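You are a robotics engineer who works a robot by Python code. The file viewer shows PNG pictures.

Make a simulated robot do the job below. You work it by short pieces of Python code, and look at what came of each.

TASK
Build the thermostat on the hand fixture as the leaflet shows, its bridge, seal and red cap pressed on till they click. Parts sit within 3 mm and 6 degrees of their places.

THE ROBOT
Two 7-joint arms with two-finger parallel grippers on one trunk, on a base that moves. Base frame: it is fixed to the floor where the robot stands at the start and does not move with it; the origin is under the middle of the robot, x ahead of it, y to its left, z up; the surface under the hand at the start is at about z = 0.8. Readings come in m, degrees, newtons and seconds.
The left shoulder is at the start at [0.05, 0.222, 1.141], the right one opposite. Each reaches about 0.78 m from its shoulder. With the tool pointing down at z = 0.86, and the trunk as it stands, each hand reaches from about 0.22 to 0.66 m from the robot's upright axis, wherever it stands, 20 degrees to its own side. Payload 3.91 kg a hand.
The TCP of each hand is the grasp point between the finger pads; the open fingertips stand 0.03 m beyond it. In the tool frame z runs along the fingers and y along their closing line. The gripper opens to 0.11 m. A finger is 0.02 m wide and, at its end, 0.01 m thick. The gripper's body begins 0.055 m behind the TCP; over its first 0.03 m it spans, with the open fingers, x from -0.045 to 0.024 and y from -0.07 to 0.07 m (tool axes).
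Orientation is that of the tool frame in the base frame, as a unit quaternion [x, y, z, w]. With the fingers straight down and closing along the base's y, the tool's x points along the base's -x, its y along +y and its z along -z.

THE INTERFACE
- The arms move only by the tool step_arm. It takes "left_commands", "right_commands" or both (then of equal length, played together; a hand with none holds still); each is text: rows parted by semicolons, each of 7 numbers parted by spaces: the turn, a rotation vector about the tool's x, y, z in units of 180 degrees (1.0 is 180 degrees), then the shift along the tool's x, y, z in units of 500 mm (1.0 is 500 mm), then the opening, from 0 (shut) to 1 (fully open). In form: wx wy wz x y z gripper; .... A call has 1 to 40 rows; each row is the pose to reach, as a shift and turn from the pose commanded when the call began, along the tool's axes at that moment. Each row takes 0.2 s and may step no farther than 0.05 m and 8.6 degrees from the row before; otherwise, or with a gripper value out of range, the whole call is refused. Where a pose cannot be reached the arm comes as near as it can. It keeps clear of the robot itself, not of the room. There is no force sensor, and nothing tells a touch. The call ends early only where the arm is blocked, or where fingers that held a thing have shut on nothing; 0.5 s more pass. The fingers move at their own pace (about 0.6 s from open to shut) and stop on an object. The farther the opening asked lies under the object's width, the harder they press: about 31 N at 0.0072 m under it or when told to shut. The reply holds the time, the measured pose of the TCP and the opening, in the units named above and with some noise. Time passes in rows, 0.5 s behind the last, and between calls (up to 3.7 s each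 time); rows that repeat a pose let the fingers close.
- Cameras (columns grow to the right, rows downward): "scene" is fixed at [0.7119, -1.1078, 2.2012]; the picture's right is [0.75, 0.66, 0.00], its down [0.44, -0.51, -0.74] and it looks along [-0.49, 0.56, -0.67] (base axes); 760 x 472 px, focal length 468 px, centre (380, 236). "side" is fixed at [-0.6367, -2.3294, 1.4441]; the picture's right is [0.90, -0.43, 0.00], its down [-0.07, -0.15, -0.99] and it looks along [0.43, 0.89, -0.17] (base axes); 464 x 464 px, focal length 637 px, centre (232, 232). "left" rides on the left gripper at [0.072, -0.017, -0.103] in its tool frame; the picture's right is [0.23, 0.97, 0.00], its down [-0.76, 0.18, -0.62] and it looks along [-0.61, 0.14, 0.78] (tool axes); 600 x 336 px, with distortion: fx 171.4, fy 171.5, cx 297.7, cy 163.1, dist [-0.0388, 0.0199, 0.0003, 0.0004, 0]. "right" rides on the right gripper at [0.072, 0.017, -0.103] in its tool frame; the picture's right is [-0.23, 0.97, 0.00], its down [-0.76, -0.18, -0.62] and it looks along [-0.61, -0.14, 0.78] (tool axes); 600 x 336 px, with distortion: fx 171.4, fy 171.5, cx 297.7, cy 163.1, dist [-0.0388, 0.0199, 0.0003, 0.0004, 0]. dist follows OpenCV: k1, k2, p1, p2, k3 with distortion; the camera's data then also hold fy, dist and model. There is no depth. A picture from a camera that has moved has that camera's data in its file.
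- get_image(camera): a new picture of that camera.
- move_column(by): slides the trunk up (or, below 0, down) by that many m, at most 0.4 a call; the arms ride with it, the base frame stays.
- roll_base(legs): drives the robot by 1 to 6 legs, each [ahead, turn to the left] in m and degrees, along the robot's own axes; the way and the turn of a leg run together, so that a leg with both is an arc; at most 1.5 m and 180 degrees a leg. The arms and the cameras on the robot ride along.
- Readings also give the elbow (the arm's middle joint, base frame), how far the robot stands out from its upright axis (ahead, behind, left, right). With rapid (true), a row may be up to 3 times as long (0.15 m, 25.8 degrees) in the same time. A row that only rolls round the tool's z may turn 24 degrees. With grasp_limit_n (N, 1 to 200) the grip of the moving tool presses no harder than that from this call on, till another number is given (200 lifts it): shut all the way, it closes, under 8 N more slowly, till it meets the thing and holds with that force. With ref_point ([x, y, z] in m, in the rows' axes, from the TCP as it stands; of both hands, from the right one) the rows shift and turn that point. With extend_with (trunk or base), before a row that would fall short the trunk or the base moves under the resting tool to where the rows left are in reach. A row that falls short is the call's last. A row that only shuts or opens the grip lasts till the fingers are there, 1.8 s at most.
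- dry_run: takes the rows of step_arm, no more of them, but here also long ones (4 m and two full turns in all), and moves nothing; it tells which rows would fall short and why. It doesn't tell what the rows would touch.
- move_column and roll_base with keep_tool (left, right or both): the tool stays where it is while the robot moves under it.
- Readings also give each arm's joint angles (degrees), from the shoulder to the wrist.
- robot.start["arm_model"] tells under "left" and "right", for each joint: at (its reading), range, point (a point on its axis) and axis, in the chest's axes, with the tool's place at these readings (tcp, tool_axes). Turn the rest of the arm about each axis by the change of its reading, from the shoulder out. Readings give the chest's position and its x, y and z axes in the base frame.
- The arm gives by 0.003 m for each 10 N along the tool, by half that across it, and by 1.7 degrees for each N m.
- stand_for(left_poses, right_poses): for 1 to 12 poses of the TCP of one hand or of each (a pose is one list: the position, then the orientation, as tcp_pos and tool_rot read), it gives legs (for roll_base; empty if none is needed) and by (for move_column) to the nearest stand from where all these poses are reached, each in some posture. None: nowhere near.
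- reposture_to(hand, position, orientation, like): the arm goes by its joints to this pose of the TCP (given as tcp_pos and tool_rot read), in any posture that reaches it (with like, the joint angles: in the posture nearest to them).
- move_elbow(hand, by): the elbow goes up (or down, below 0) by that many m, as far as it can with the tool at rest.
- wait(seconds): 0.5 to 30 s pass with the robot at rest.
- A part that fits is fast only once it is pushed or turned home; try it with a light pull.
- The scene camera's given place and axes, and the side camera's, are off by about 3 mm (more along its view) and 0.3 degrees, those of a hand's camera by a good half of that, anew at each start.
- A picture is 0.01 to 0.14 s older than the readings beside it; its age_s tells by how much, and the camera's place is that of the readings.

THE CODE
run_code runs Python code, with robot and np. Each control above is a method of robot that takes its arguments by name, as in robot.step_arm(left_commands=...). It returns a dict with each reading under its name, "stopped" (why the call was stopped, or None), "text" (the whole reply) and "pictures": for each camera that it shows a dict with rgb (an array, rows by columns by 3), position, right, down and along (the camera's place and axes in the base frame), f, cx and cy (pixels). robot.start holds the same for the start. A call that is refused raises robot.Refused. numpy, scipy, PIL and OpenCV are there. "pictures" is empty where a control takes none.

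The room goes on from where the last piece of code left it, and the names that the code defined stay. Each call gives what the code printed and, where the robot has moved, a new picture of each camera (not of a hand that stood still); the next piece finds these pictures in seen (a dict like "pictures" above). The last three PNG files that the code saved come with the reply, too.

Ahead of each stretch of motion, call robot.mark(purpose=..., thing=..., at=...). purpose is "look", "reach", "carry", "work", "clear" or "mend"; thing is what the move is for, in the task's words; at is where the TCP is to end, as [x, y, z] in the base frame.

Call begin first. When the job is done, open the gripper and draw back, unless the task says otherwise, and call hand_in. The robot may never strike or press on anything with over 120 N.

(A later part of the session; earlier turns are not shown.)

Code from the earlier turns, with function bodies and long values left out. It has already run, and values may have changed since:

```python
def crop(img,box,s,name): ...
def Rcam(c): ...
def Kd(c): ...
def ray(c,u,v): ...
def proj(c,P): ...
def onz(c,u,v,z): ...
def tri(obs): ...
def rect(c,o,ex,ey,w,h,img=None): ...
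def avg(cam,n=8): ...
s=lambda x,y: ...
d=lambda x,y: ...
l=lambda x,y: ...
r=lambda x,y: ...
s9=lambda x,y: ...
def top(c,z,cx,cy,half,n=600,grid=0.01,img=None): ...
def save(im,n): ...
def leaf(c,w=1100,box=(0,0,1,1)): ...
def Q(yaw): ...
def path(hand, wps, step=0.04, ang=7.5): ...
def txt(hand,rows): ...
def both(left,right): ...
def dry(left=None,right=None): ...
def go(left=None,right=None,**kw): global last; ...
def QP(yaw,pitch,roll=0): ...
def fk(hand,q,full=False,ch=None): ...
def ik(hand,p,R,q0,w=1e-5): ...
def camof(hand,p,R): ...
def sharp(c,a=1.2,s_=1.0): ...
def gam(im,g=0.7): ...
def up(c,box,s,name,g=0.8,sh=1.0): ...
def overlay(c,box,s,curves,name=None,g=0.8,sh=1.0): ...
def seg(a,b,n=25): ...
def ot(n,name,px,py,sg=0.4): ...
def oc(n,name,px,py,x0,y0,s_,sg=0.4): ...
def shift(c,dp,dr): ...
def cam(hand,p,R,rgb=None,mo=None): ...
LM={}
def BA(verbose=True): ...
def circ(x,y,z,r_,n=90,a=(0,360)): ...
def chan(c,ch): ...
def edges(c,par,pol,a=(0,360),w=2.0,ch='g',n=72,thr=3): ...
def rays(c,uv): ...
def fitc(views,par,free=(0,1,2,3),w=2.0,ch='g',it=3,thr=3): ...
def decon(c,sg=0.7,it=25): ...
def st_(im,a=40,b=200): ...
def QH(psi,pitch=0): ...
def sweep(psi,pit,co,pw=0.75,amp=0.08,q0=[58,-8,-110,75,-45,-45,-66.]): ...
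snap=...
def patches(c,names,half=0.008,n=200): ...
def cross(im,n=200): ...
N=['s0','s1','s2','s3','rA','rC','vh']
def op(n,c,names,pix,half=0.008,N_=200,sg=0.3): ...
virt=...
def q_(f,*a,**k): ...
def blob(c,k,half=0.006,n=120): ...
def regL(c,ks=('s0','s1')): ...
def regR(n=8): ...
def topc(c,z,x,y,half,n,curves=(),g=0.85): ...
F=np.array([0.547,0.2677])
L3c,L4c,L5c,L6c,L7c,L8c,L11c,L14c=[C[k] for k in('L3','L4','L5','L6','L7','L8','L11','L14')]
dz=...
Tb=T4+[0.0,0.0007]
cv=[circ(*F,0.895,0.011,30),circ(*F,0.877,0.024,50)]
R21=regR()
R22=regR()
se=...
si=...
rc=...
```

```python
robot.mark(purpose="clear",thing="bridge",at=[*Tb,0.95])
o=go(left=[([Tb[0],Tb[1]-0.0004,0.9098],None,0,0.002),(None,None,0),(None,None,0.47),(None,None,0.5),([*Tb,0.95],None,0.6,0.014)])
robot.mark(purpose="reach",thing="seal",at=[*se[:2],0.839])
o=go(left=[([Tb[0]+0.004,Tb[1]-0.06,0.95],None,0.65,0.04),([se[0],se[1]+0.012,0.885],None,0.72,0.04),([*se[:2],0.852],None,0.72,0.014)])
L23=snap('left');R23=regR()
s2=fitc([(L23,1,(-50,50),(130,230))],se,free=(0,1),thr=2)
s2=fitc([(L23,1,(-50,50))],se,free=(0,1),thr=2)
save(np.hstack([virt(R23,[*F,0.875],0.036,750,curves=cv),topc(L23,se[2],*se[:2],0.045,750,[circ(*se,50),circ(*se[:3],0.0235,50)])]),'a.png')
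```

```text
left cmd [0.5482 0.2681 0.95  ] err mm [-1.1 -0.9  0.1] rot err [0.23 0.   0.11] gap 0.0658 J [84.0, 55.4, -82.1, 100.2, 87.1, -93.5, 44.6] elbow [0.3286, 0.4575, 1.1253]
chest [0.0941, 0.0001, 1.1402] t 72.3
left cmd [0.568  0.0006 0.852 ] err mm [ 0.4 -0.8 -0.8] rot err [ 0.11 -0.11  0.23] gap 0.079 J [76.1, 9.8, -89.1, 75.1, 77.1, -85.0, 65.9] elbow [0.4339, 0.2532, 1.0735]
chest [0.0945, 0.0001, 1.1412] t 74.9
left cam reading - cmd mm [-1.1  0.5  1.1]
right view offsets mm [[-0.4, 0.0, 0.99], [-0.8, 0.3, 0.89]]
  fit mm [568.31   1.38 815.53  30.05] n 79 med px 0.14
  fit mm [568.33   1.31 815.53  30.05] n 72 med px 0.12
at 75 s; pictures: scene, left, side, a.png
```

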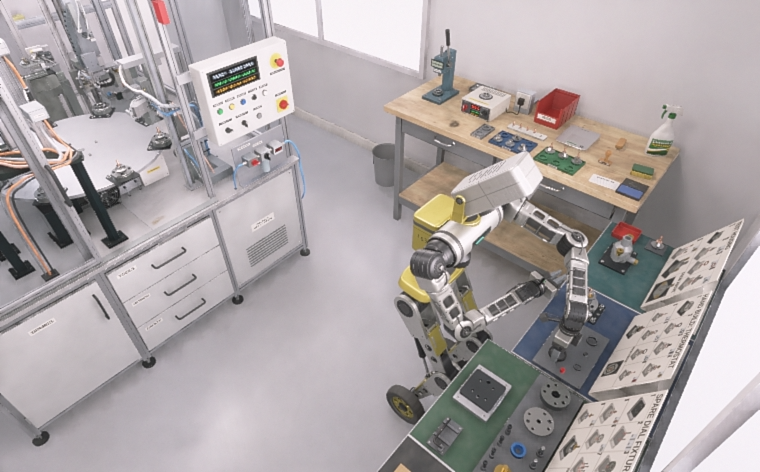

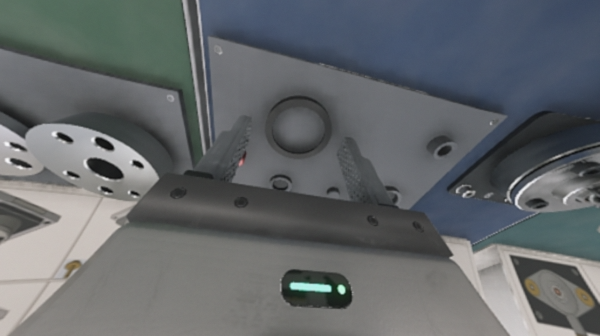

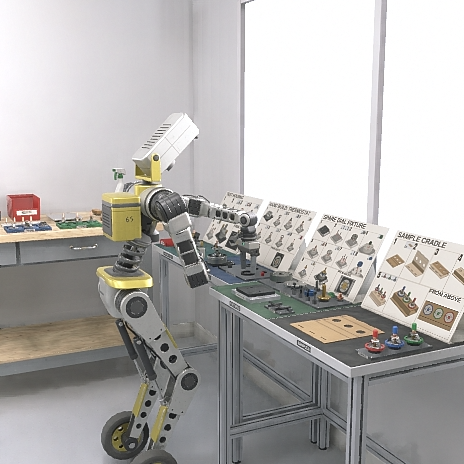

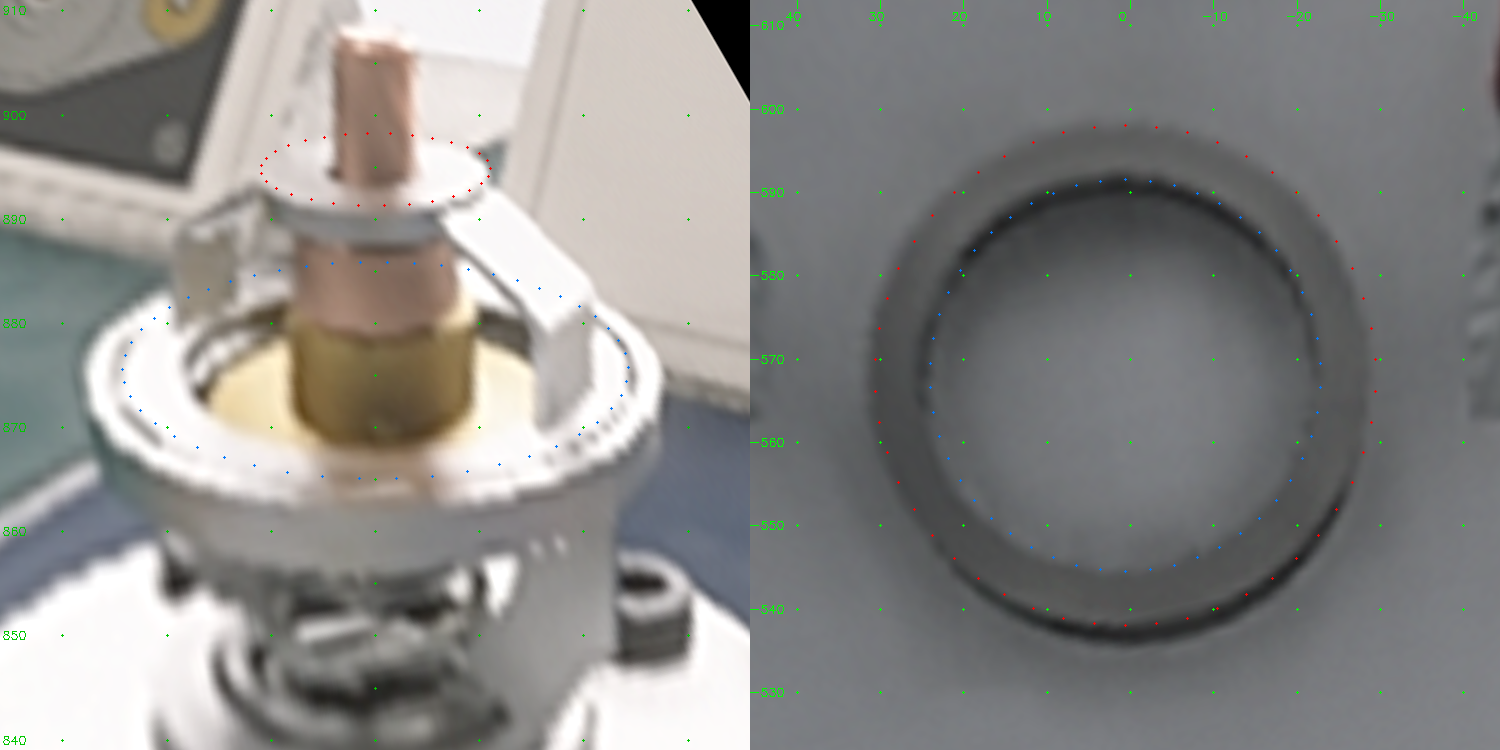

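```python
g=[0.5683,0.0012,0.8386]
robot.mark(purpose="reach",thing="seal",at=g)
o=go(left=[(g,None,0.64,0.007),(None,None,0.57),(None,None,0.0),(None,None,0.0)])
L24=snap('left')
if 0.054<o['left_finger_gap']<0.062:
    T5=np.array([0.5480,0.2678])
    robot.mark(purpose="carry",thing="seal",at=[*T5,0.902])
    o=go(left=[([*g[:2],0.856],None,0,0.009),([g[0]-0.002,0.03,0.915],None,0,0.025),([T5[0],0.215,0.956],None,0,0.033),([*T5,0.952],None,0,0.02),([*T5,0.913],None,0,0.008)])
    L25=snap('left');R25=regR()
    dz=0.913-0.838
    s4=fitc([(L25,1,(-50,50))],[*F,0.8155+dz,0.03],free=(0,1),thr=2)
    cv=[circ(*F,0.877,0.027,50),circ(*F,0.8155+dz,0.030,50),circ(*F,0.8155+dz,0.024,50),circ(*F,0.806+dz,0.03,50),circ(*F,0.9075,0.0037,20)]
    save(np.hstack([virt(R25,[*F,0.885],0.038,750,curves=cv),topc(L25,0.8155+dz,F[0],F[1],0.038,750,cv)]),'a.png')
    save(cross(np.vstack([patches(c,N[:5]) for c in (L25,R25)])),'b.png')
```

```text
left cmd [0.5683 0.0012 0.8386] err mm [ 1.4  0.1 -0.9] rot err [-0.11 -0.11  0.23] gap 0.0592 J [74.7, 9.8, -89.6, 74.2, 76.0, -83.7, 65.4] elbow [0.4308, 0.2539, 1.0648]
chest [0.0945, 0.0001, 1.1412] t 76.8
left cam reading - cmd mm [-1.9  0.1 -0.3]
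left cmd [0.548  0.2678 0.913 ] err mm [-1.1  0.  -0.1] rot err [ 0.   -0.11  0.23] gap 0.0592 J [78.3, 55.0, -81.8, 99.8, 83.1, -89.6, 44.5] elbow [0.3285, 0.4556, 1.1066]
chest [0.0945, 0.0002, 1.1415] t 80.9
left cam reading - cmd mm [-1.   0.4  1.9]
right view offsets mm [[-0.4, -0.1, 0.99], [-0.8, 0.2, 0.91]]
Traceback (most recent call last):
  File "code51", line 12, in <module>
    s4=fitc([(L25,1,(-50,50))],[*F,0.8155+dz,0.03],free=(0,1),thr=2)
  File "code18", line 20, in fitc
    E=[(v[0],rays(v[0],np.vstack([edges(v[0],par,v[1],a,w,ch,thr=thr) for a in (v[2:] or [(0,360)])]))) for v in views]
             ~~~~^^^^^^^^^^^^^^^^^^^^^^^^^^^^^^^^^^^^^^^^^^^^^^^^^^^^^^^^^^^^^^^^^^^^^^^^^^^^^^^^^^^^^
  File "code18", line 16, in rays
    K,d_=Kd(c);p=cv2.undistortPoints(np.asarray(uv,float).reshape(-1,1,2),K,d_)[:,0];return np.c_[p,np.ones(len(p))]@Rcam(c).T
                 ~~~~~~~~~~~~~~~~~~~^^^^^^^^^^^^^^^^^^^^^^^^^^^^^^^^^^^^^^^^^^^
cv2.error: OpenCV(4.12.0) /io/opencv/modules/calib3d/src/undistort.dispatch.cpp:347: error: (-215:Assertion failed) CV_IS_MAT(_src) && CV_IS_MAT(_dst) && (_src->rows == 1 || _src->cols == 1) && (_dst->rows == 1 || _dst->cols == 1) && _src->cols + _src->rows - 1 == _dst->rows + _dst->cols - 1 && (CV_MAT_TYPE(_src->type) == CV_32FC2 || CV_MAT_TYPE(_src->type) == CV_64FC2) && (CV_MAT_TYPE(_dst->type) == CV_32FC2 || CV_MAT_TYPE(_dst->type) == CV_64FC2) in function 'cvUndistortPointsInternal'
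at 81 s; pictures: scene, left, side
```

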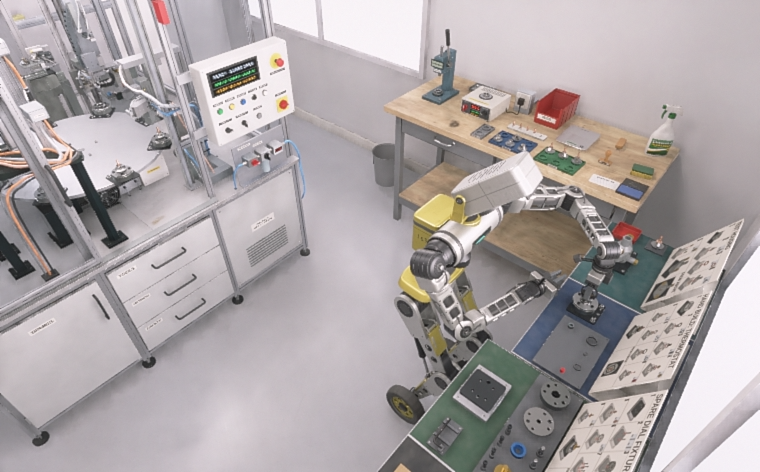

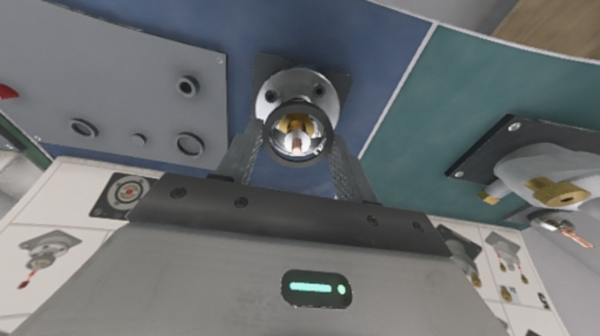

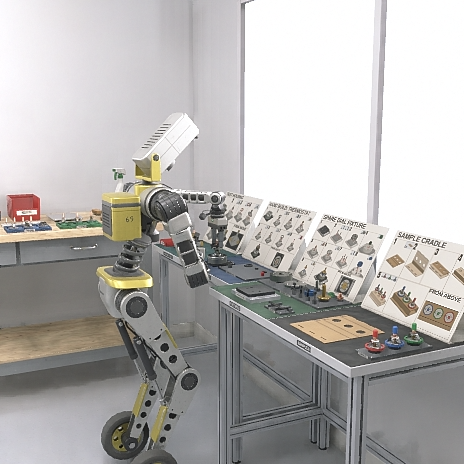

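```python
cv=[circ(*F,0.877,0.027,50),circ(*F,0.8155+dz,0.030,50),circ(*F,0.8155+dz,0.024,50),circ(*F,0.806+dz,0.03,50),circ(*F,0.9075,0.0037,20)]
save(np.hstack([virt(R25,[*F,0.885],0.038,750,curves=cv),topc(L25,0.8155+dz,F[0],F[1],0.038,750,cv)]),'a.png')
save(cross(np.vstack([patches(c,N[:5]) for c in (L25,R25)])),'b.png')
fr=fitc([(R23,-1,(100,200),(270,330))],[*F,0.877,0.0273],free=(0,1))
```

```text
fit mm [545.68 267.25 877.    27.3 ] n 144 med px 0.16
at 81 s; pictures: a.png, b.png
```

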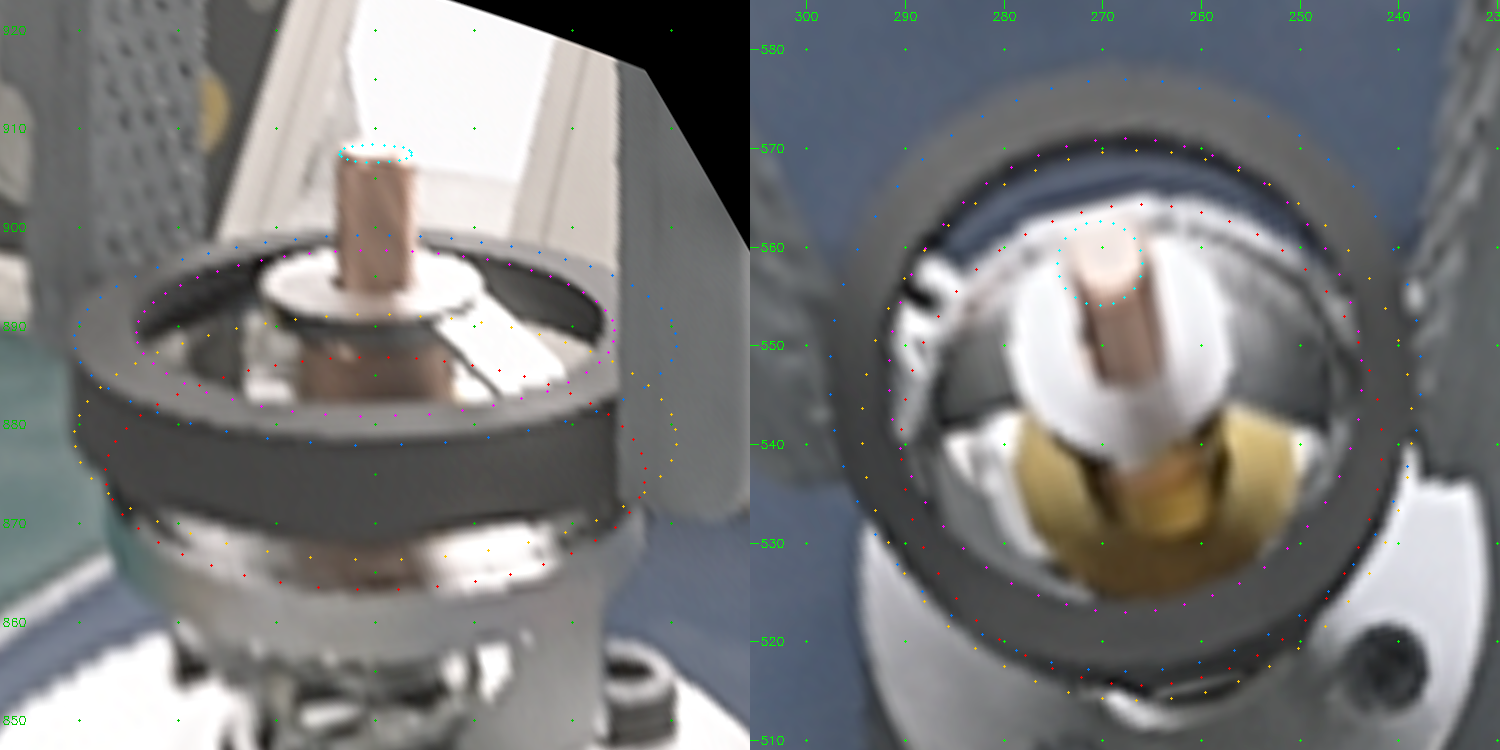

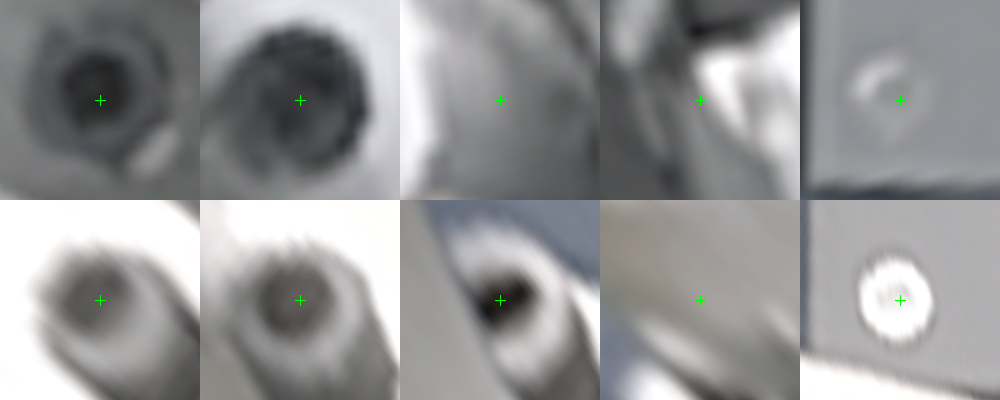

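```python
robot.mark(purpose="carry",thing="seal",at=[*T5,0.902])
o=go(left=[([*T5,0.902],None,0,0.0022)])
L26=snap('left');R26=regR()
cv=[circ(*F,0.879,0.030,50),circ(*F,0.879,0.024,50),circ(*F,0.870,0.03,50),circ(*F,0.9075,0.0037,20)]
save(np.hstack([virt(R26,[*F,0.878],0.038,750,curves=cv),topc(L26,0.879,F[0],F[1],0.038,750,cv)]),'a.png')
```

```text
left cmd [0.548  0.2678 0.902 ] err mm [ 0.8 -0.9 -0.6] rot err [-0.11 -0.11  0.23] gap 0.0592 J [77.0, 54.9, -82.2, 99.5, 82.2, -88.3, 44.4] elbow [0.326, 0.4538, 1.1029]
chest [0.0945, 0.0001, 1.1416] t 82.2
left cam reading - cmd mm [-0.7  1.   0.6]
right view offsets mm [[-0.4, -0.1, 0.97], [-0.9, 0.3, 0.83]]
at 82 s; pictures: scene, left, side, a.png
```

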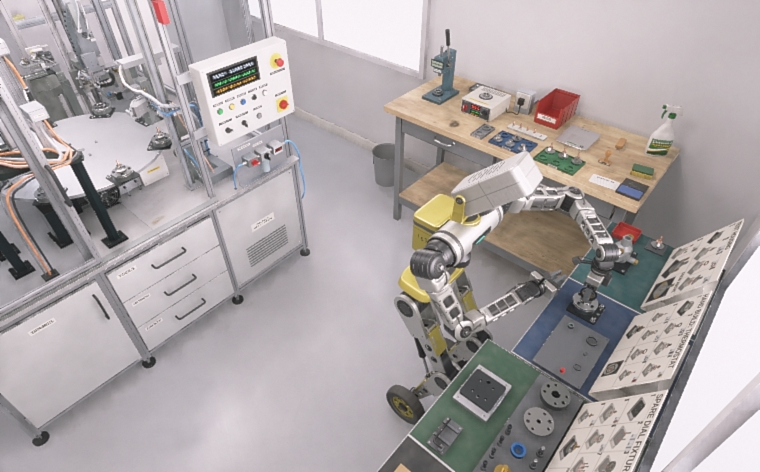

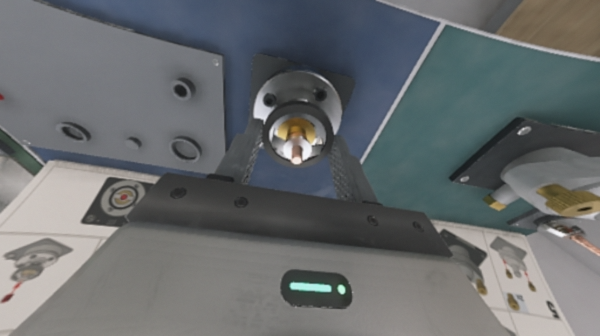

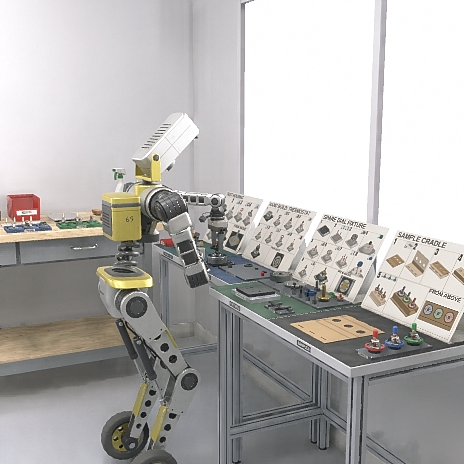

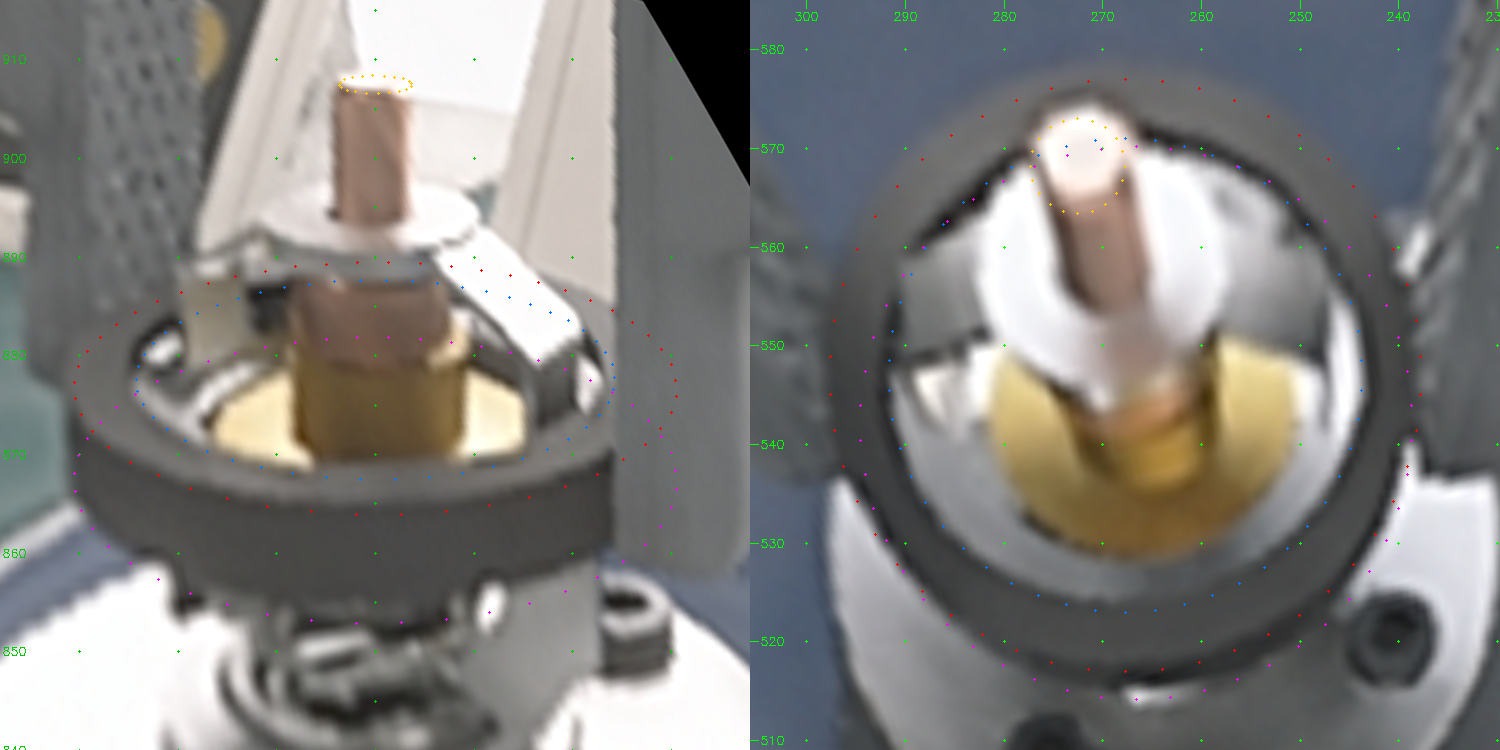

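```python
robot.mark(purpose="work",thing="seal",at=[*T5,0.900])
o=go(left=[([*T5,0.892],None,0,0.0025),(None,None,0)])
L27=snap('left');R27=regR();zp=o['left_tcp_pos'][2]
save(np.hstack([virt(R26,[*F,0.878],0.038,750,curves=cv),virt(R27,[*F,0.878],0.038,750,curves=cv)]),'a.png')
save(np.hstack([up(c,(250,90,350,180),7,None) for c in (L26,L27)]),'b.png')
```

```text
left cmd [0.548  0.2678 0.892 ] err mm [-0.8 -0.2  9. ] rot err [-0.11 -0.46  0.23] gap 0.0592 J [77.6, 54.9, -83.6, 99.3, 82.2, -87.1, 44.3] elbow [0.3268, 0.4539, 1.1046]
chest [0.0929, -0.0007, 1.1437] t 83.3
left cam reading - cmd mm [-1.2  1.4  8. ]
right view offsets mm [[-0.1, -0.5, 0.96], [-0.6, 0.3, 0.82]]
at 83 s; pictures: scene, side, a.png, b.png
```

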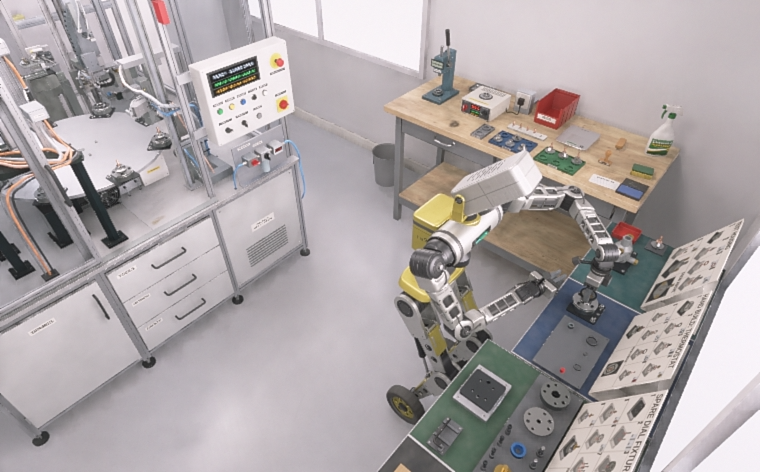

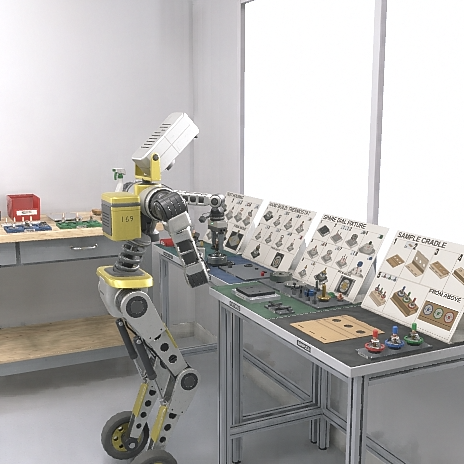

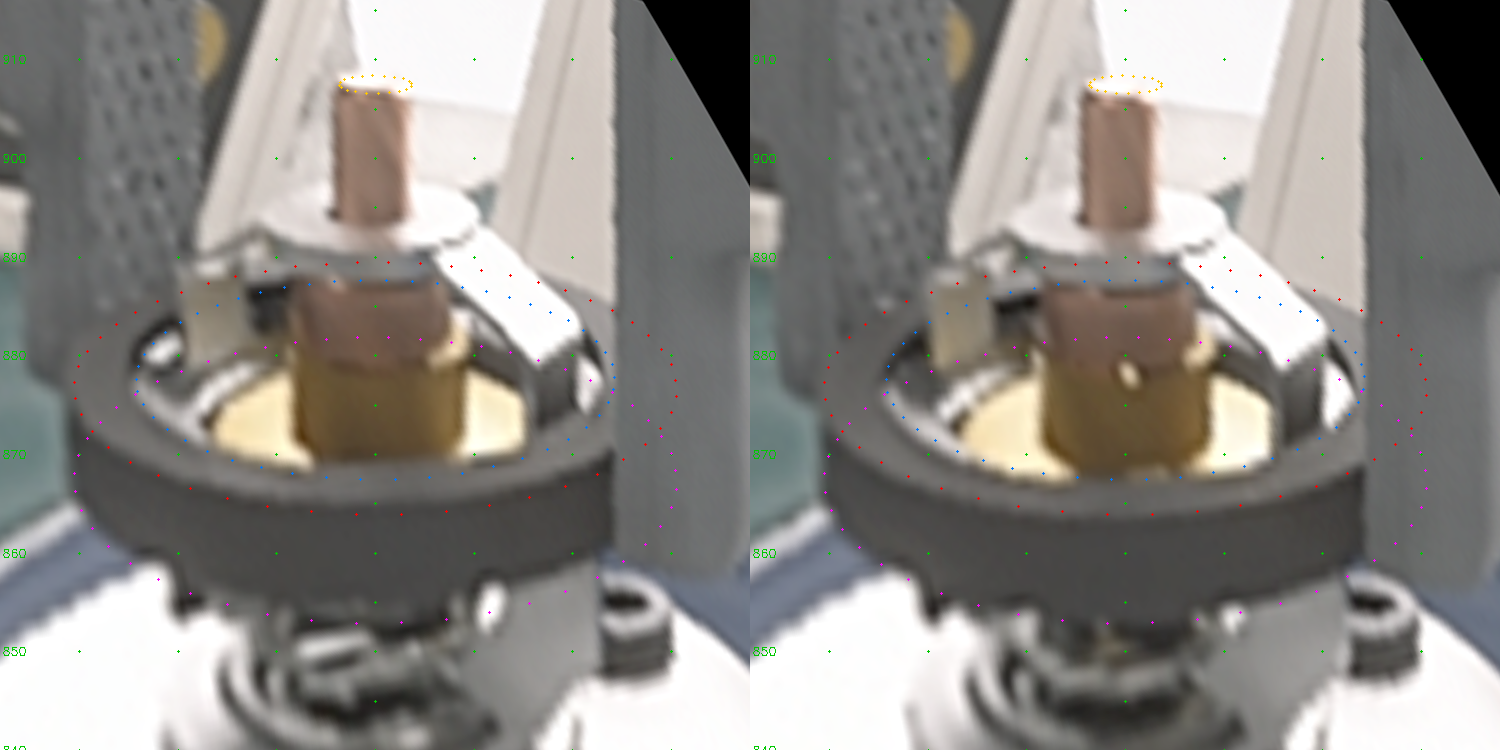

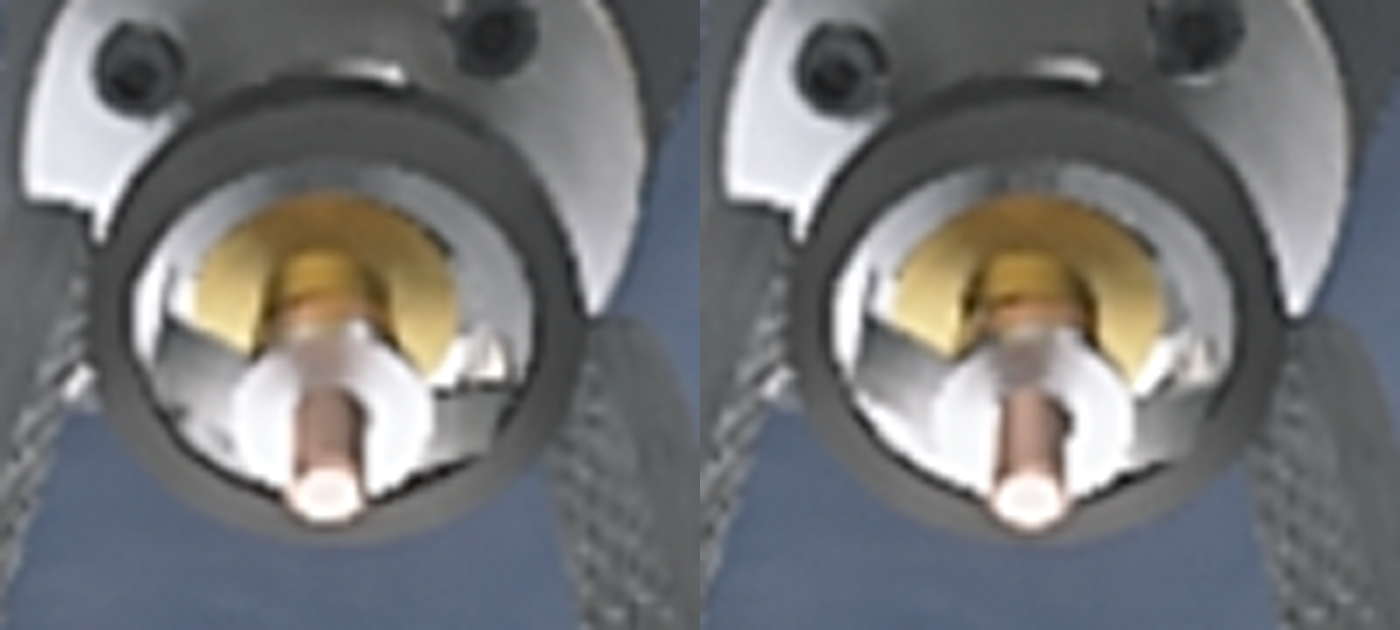

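```python
robot.mark(purpose="work",thing="seal",at=[*T5,0.9045])
o=go(left=[([*T5,0.9005],None,0,0.0045),([*T5,0.9045],None,0,0.002)])
L28=snap('left');R28=regR()
save(np.hstack([virt(R27,[*F,0.878],0.038,750,curves=cv),virt(R28,[*F,0.878],0.038,750,curves=cv)]),'a.png')
```

```text
left cmd [0.548  0.2678 0.9045] err mm [ 0.9  1.6 -0.6] rot err [-0.11 -0.23  0.11] gap 0.0592 J [77.9, 55.1, -83.2, 99.6, 82.6, -87.8, 44.4] elbow [0.3275, 0.4565, 1.1073]
chest [0.0947, -0.0001, 1.1434] t 84.4
left cam reading - cmd mm [-0.5  0.5 -0.3]
right view offsets mm [[-0.8, -0.5, 0.97], [-1.2, 0.1, 0.87]]
at 84 s; pictures: scene, side, a.png
```

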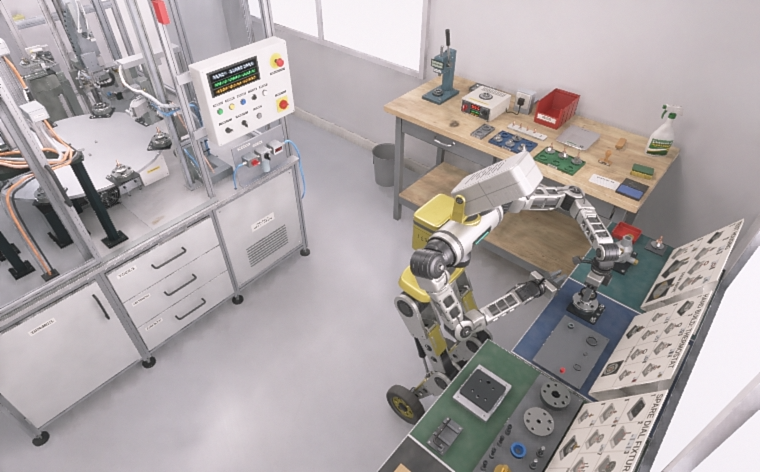

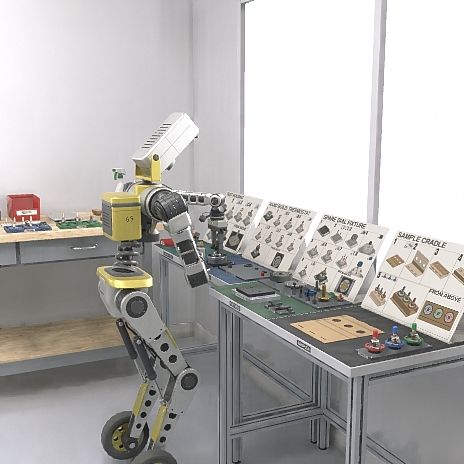

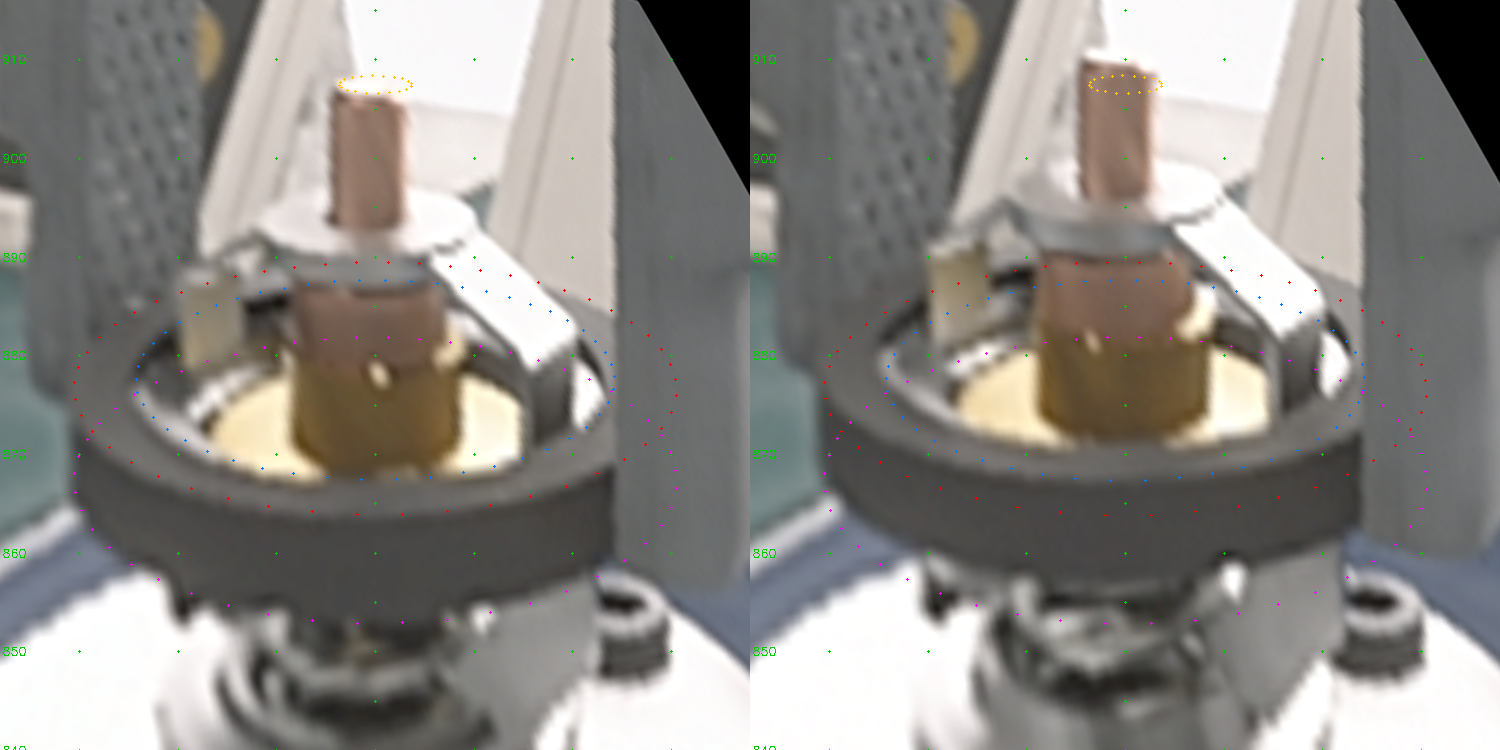

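```python
robot.mark(purpose="clear",thing="seal",at=[*T5,0.95])
o=go(left=[([*T5,0.9012],None,0,0.002),(None,None,0),(None,None,0.63),(None,None,0.66),([*T5,0.95],None,0.66,0.014)])
rp=[0.6105,-0.0528]
robot.mark(purpose="reach",thing="red cap",at=[*rp,0.84])
o=go(left=[([T5[0]+0.012,T5[1]-0.065,0.95],None,0.6,0.04),([rp[0]-0.002,rp[1]+0.012,0.885],None,0.3,0.04),([*rp,0.858],None,0.3,0.014)])
L29=snap('left');R29=regR()
save(np.hstack([virt(R29,[*F,0.878],0.038,750,curves=cv),topc(L29,0.82,*rp,0.03,750,[circ(*rp,0.82,0.0065,30),circ(*rp,0.806,0.0065,30)])]),'a.png')
r2=fitc([(L29,-1,(-90,90))],[*rp,0.82,0.0067],free=(0,1,3),ch='r')
```

```text
left cmd [0.548  0.2678 0.95  ] err mm [-0.2  1.1 -0.1] rot err [-0.11 -0.23  0.11] gap 0.072 J [82.0, 55.3, -80.2, 100.4, 86.1, -93.9, 44.8] elbow [0.3312, 0.4578, 1.1191]
chest [0.0947, -0.0001, 1.1434] t 86.8
left cmd [ 0.6105 -0.0528  0.858 ] err mm [-0.3 -0.9 -0.1] rot err [-0.11 -0.23  0.  ] gap 0.0331 J [77.1, -5.8, -86.8, 49.5, 77.3, -85.0, 55.6] elbow [0.4319, 0.1722, 1.0759]
chest [0.0936, -0.0005, 1.1413] t 89.7
left cam reading - cmd mm [-1.5  0.9  1. ]
right view offsets mm [[-0.5, -0.3, 0.99], [-0.9, 0.2, 0.85]]
  fit mm [610.51 -52.26 820.     6.98] n 72 med px 0.11
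at 90 s; pictures: scene, left, side, a.png
```

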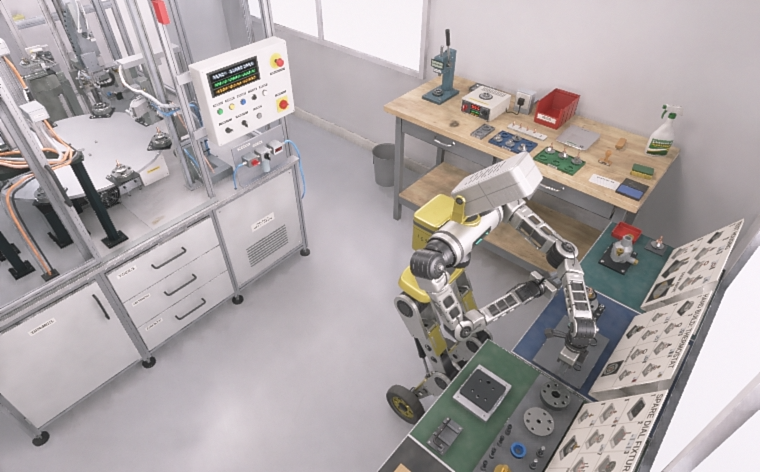

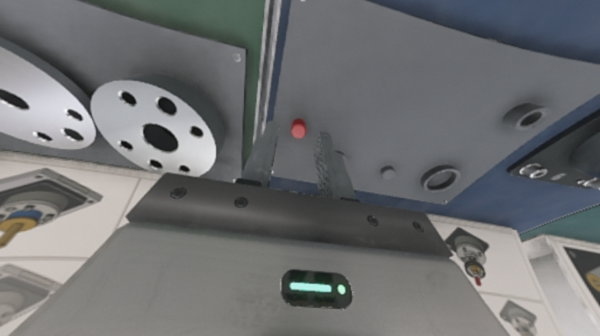

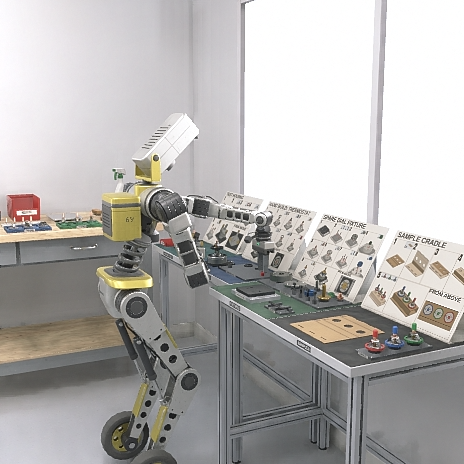

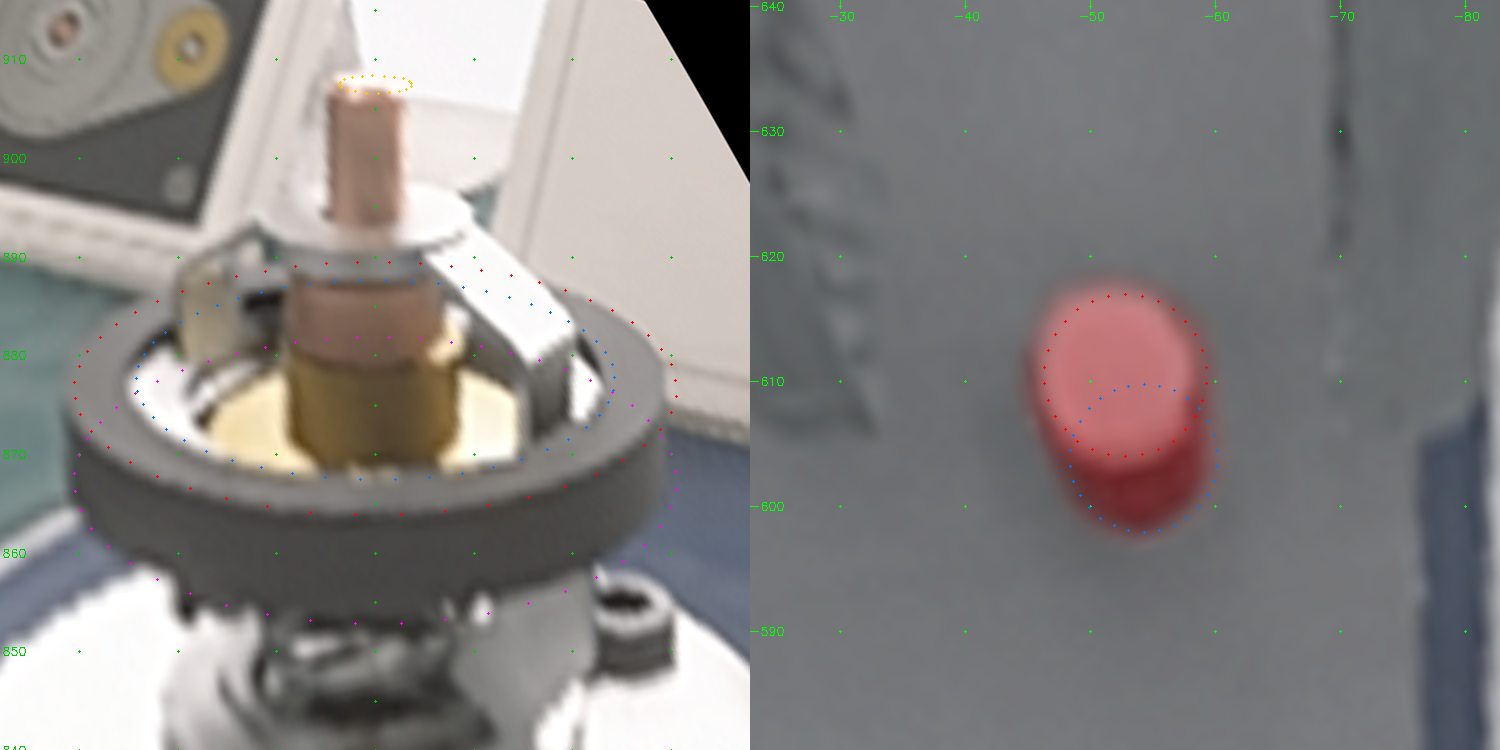

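```python
g=[0.6103,-0.0521,0.840]
robot.mark(purpose="reach",thing="red cap",at=g)
o=go(left=[(g,None,0.22,0.007),(None,None,0.15),(None,None,0.0),(None,None,0.0)])
if 0.009<o['left_finger_gap']<0.015:
    T6=np.array([0.5476,0.2679])
    robot.mark(purpose="carry",thing="red cap",at=[*T6,0.931])
    o=go(left=[([*g[:2],0.858],None,0,0.009),([g[0]-0.006,-0.02,0.915],None,0,0.025),([T6[0]+0.004,0.245,0.959],None,0,0.035),([*T6,0.955],None,0,0.012),([*T6,0.9455],None,0,0.004)])
    L30=snap('left');R30=regR()
    dz=0.9455-0.840
    cv=[circ(*F,0.9072,0.0037,20),circ(*F,0.82+dz,0.0065,30),circ(*F,0.806+dz,0.0065,30),circ(*F,0.8942,0.011,30),circ(*F,0.879,0.03,60)]
    save(np.hstack([virt(R30,[*F,0.905],0.025,750,curves=cv),topc(L30,0.9072,F[0]-0.01,F[1],0.035,750,cv)]),'a.png')
    save(cross(np.vstack([patches(c,N[:5]) for c in (L30,R30)])),'b.png')
```

```text
left cmd [ 0.6103 -0.0521  0.84  ] err mm [-1.3 -0.1  0.6] rot err [-0.11 -0.23  0.  ] gap 0.0129 J [75.3, -6.3, -87.3, 47.9, 76.2, -83.4, 54.7] elbow [0.4281, 0.1687, 1.0686]
chest [0.0937, -0.0005, 1.1413] t 91.8
left cmd [0.5476 0.2679 0.9455] err mm [-0.4  0.3  0. ] rot err [0.11 0.   0.11] gap 0.0129 J [82.2, 55.3, -80.5, 100.4, 86.2, -93.8, 44.6] elbow [0.328, 0.4569, 1.1186]
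chest [0.0946, 0.0002, 1.14] t 95.7
left cam reading - cmd mm [-0.5  1.7  1.9]
right view offsets mm [[-0.4, 0.0, 0.99], [-0.7, 0.2, 0.84]]
at 96 s; pictures: scene, left, side, a.png, b.png
```

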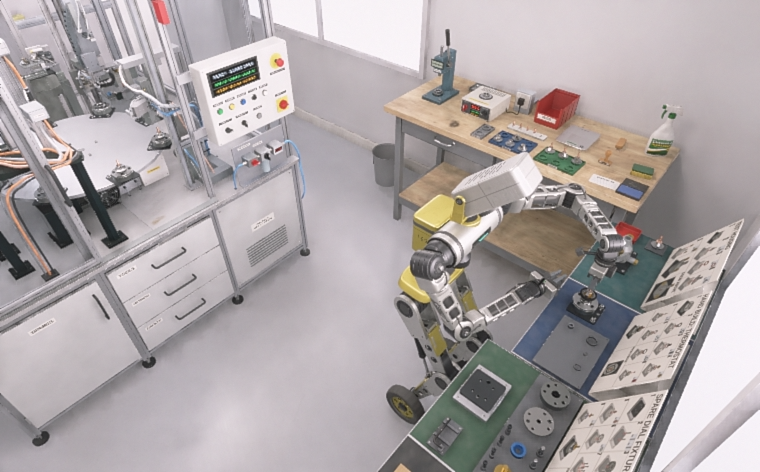

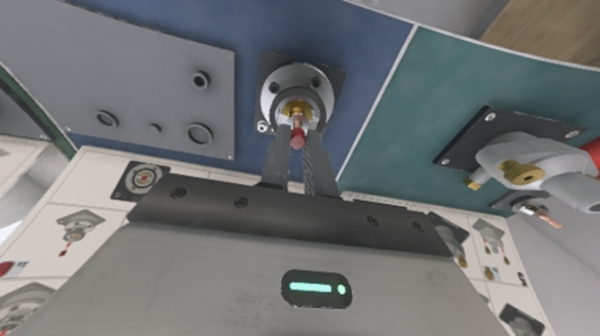

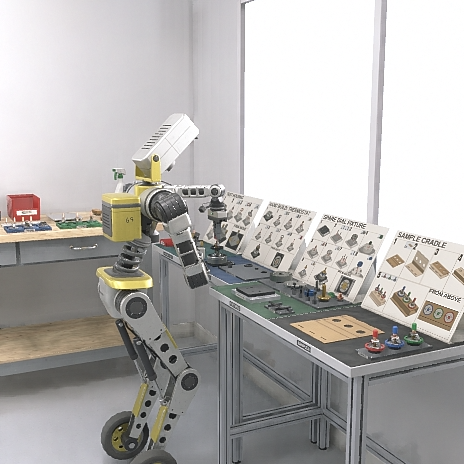

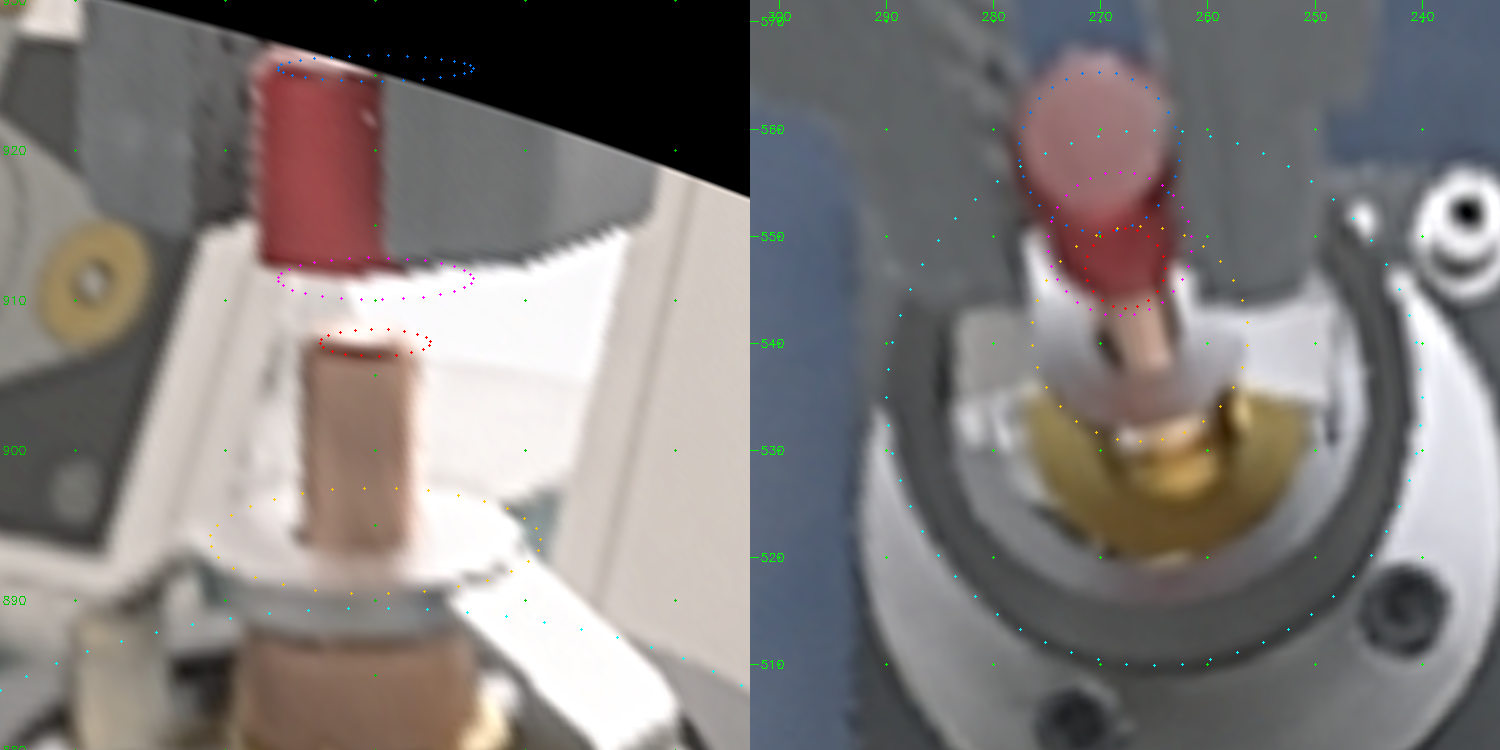

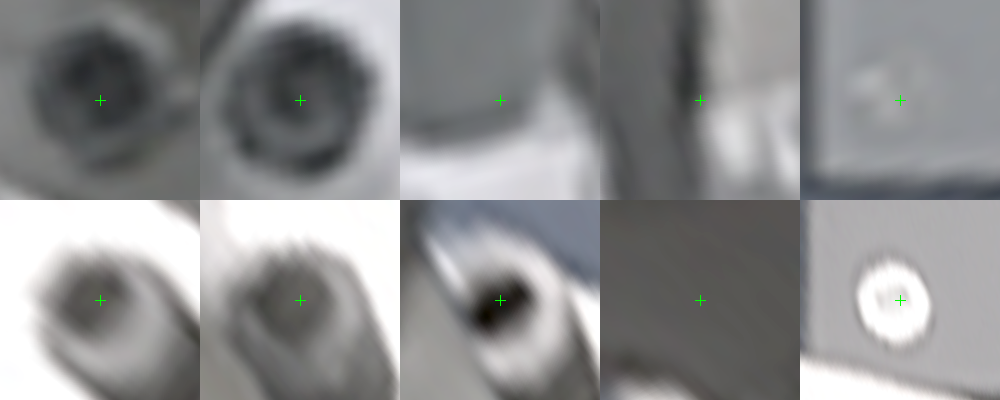

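```python
T6=T6+[-0.0010,-0.00045]
robot.mark(purpose="carry",thing="red cap",at=[*T6,0.930])
o=go(left=[([*T6,0.943],None,0),([*T6,0.937],None,0,0.002),([*T6,0.930],None,0,0.0025)])
L31=snap('left');R31=regR()
cv=[circ(*F,0.9072,0.0037,20),circ(*F,0.8942,0.011,30),circ(*F,0.879,0.03,60)]
save(np.hstack([virt(R31,[*F,0.9],0.025,750,curves=cv),topc(L31,0.9072,F[0]-0.01,F[1],0.035,750,cv)]),'a.png')
```

```text
left cmd [0.5466 0.2675 0.93  ] err mm [ 0.4 -0.2  1.3] rot err [ 0.11 -0.11  0.11] gap 0.0129 J [80.6, 55.3, -81.0, 100.4, 84.9, -92.1, 44.7] elbow [0.3259, 0.4563, 1.1149]
chest [0.0943, 0.0001, 1.1401] t 97.4
left cam reading - cmd mm [-0.7 -0.5  3.2]
right view offsets mm [[-0.5, -0.3, 0.99], [-0.9, 0.2, 0.85]]
at 97 s; pictures: scene, left, side, a.png
```

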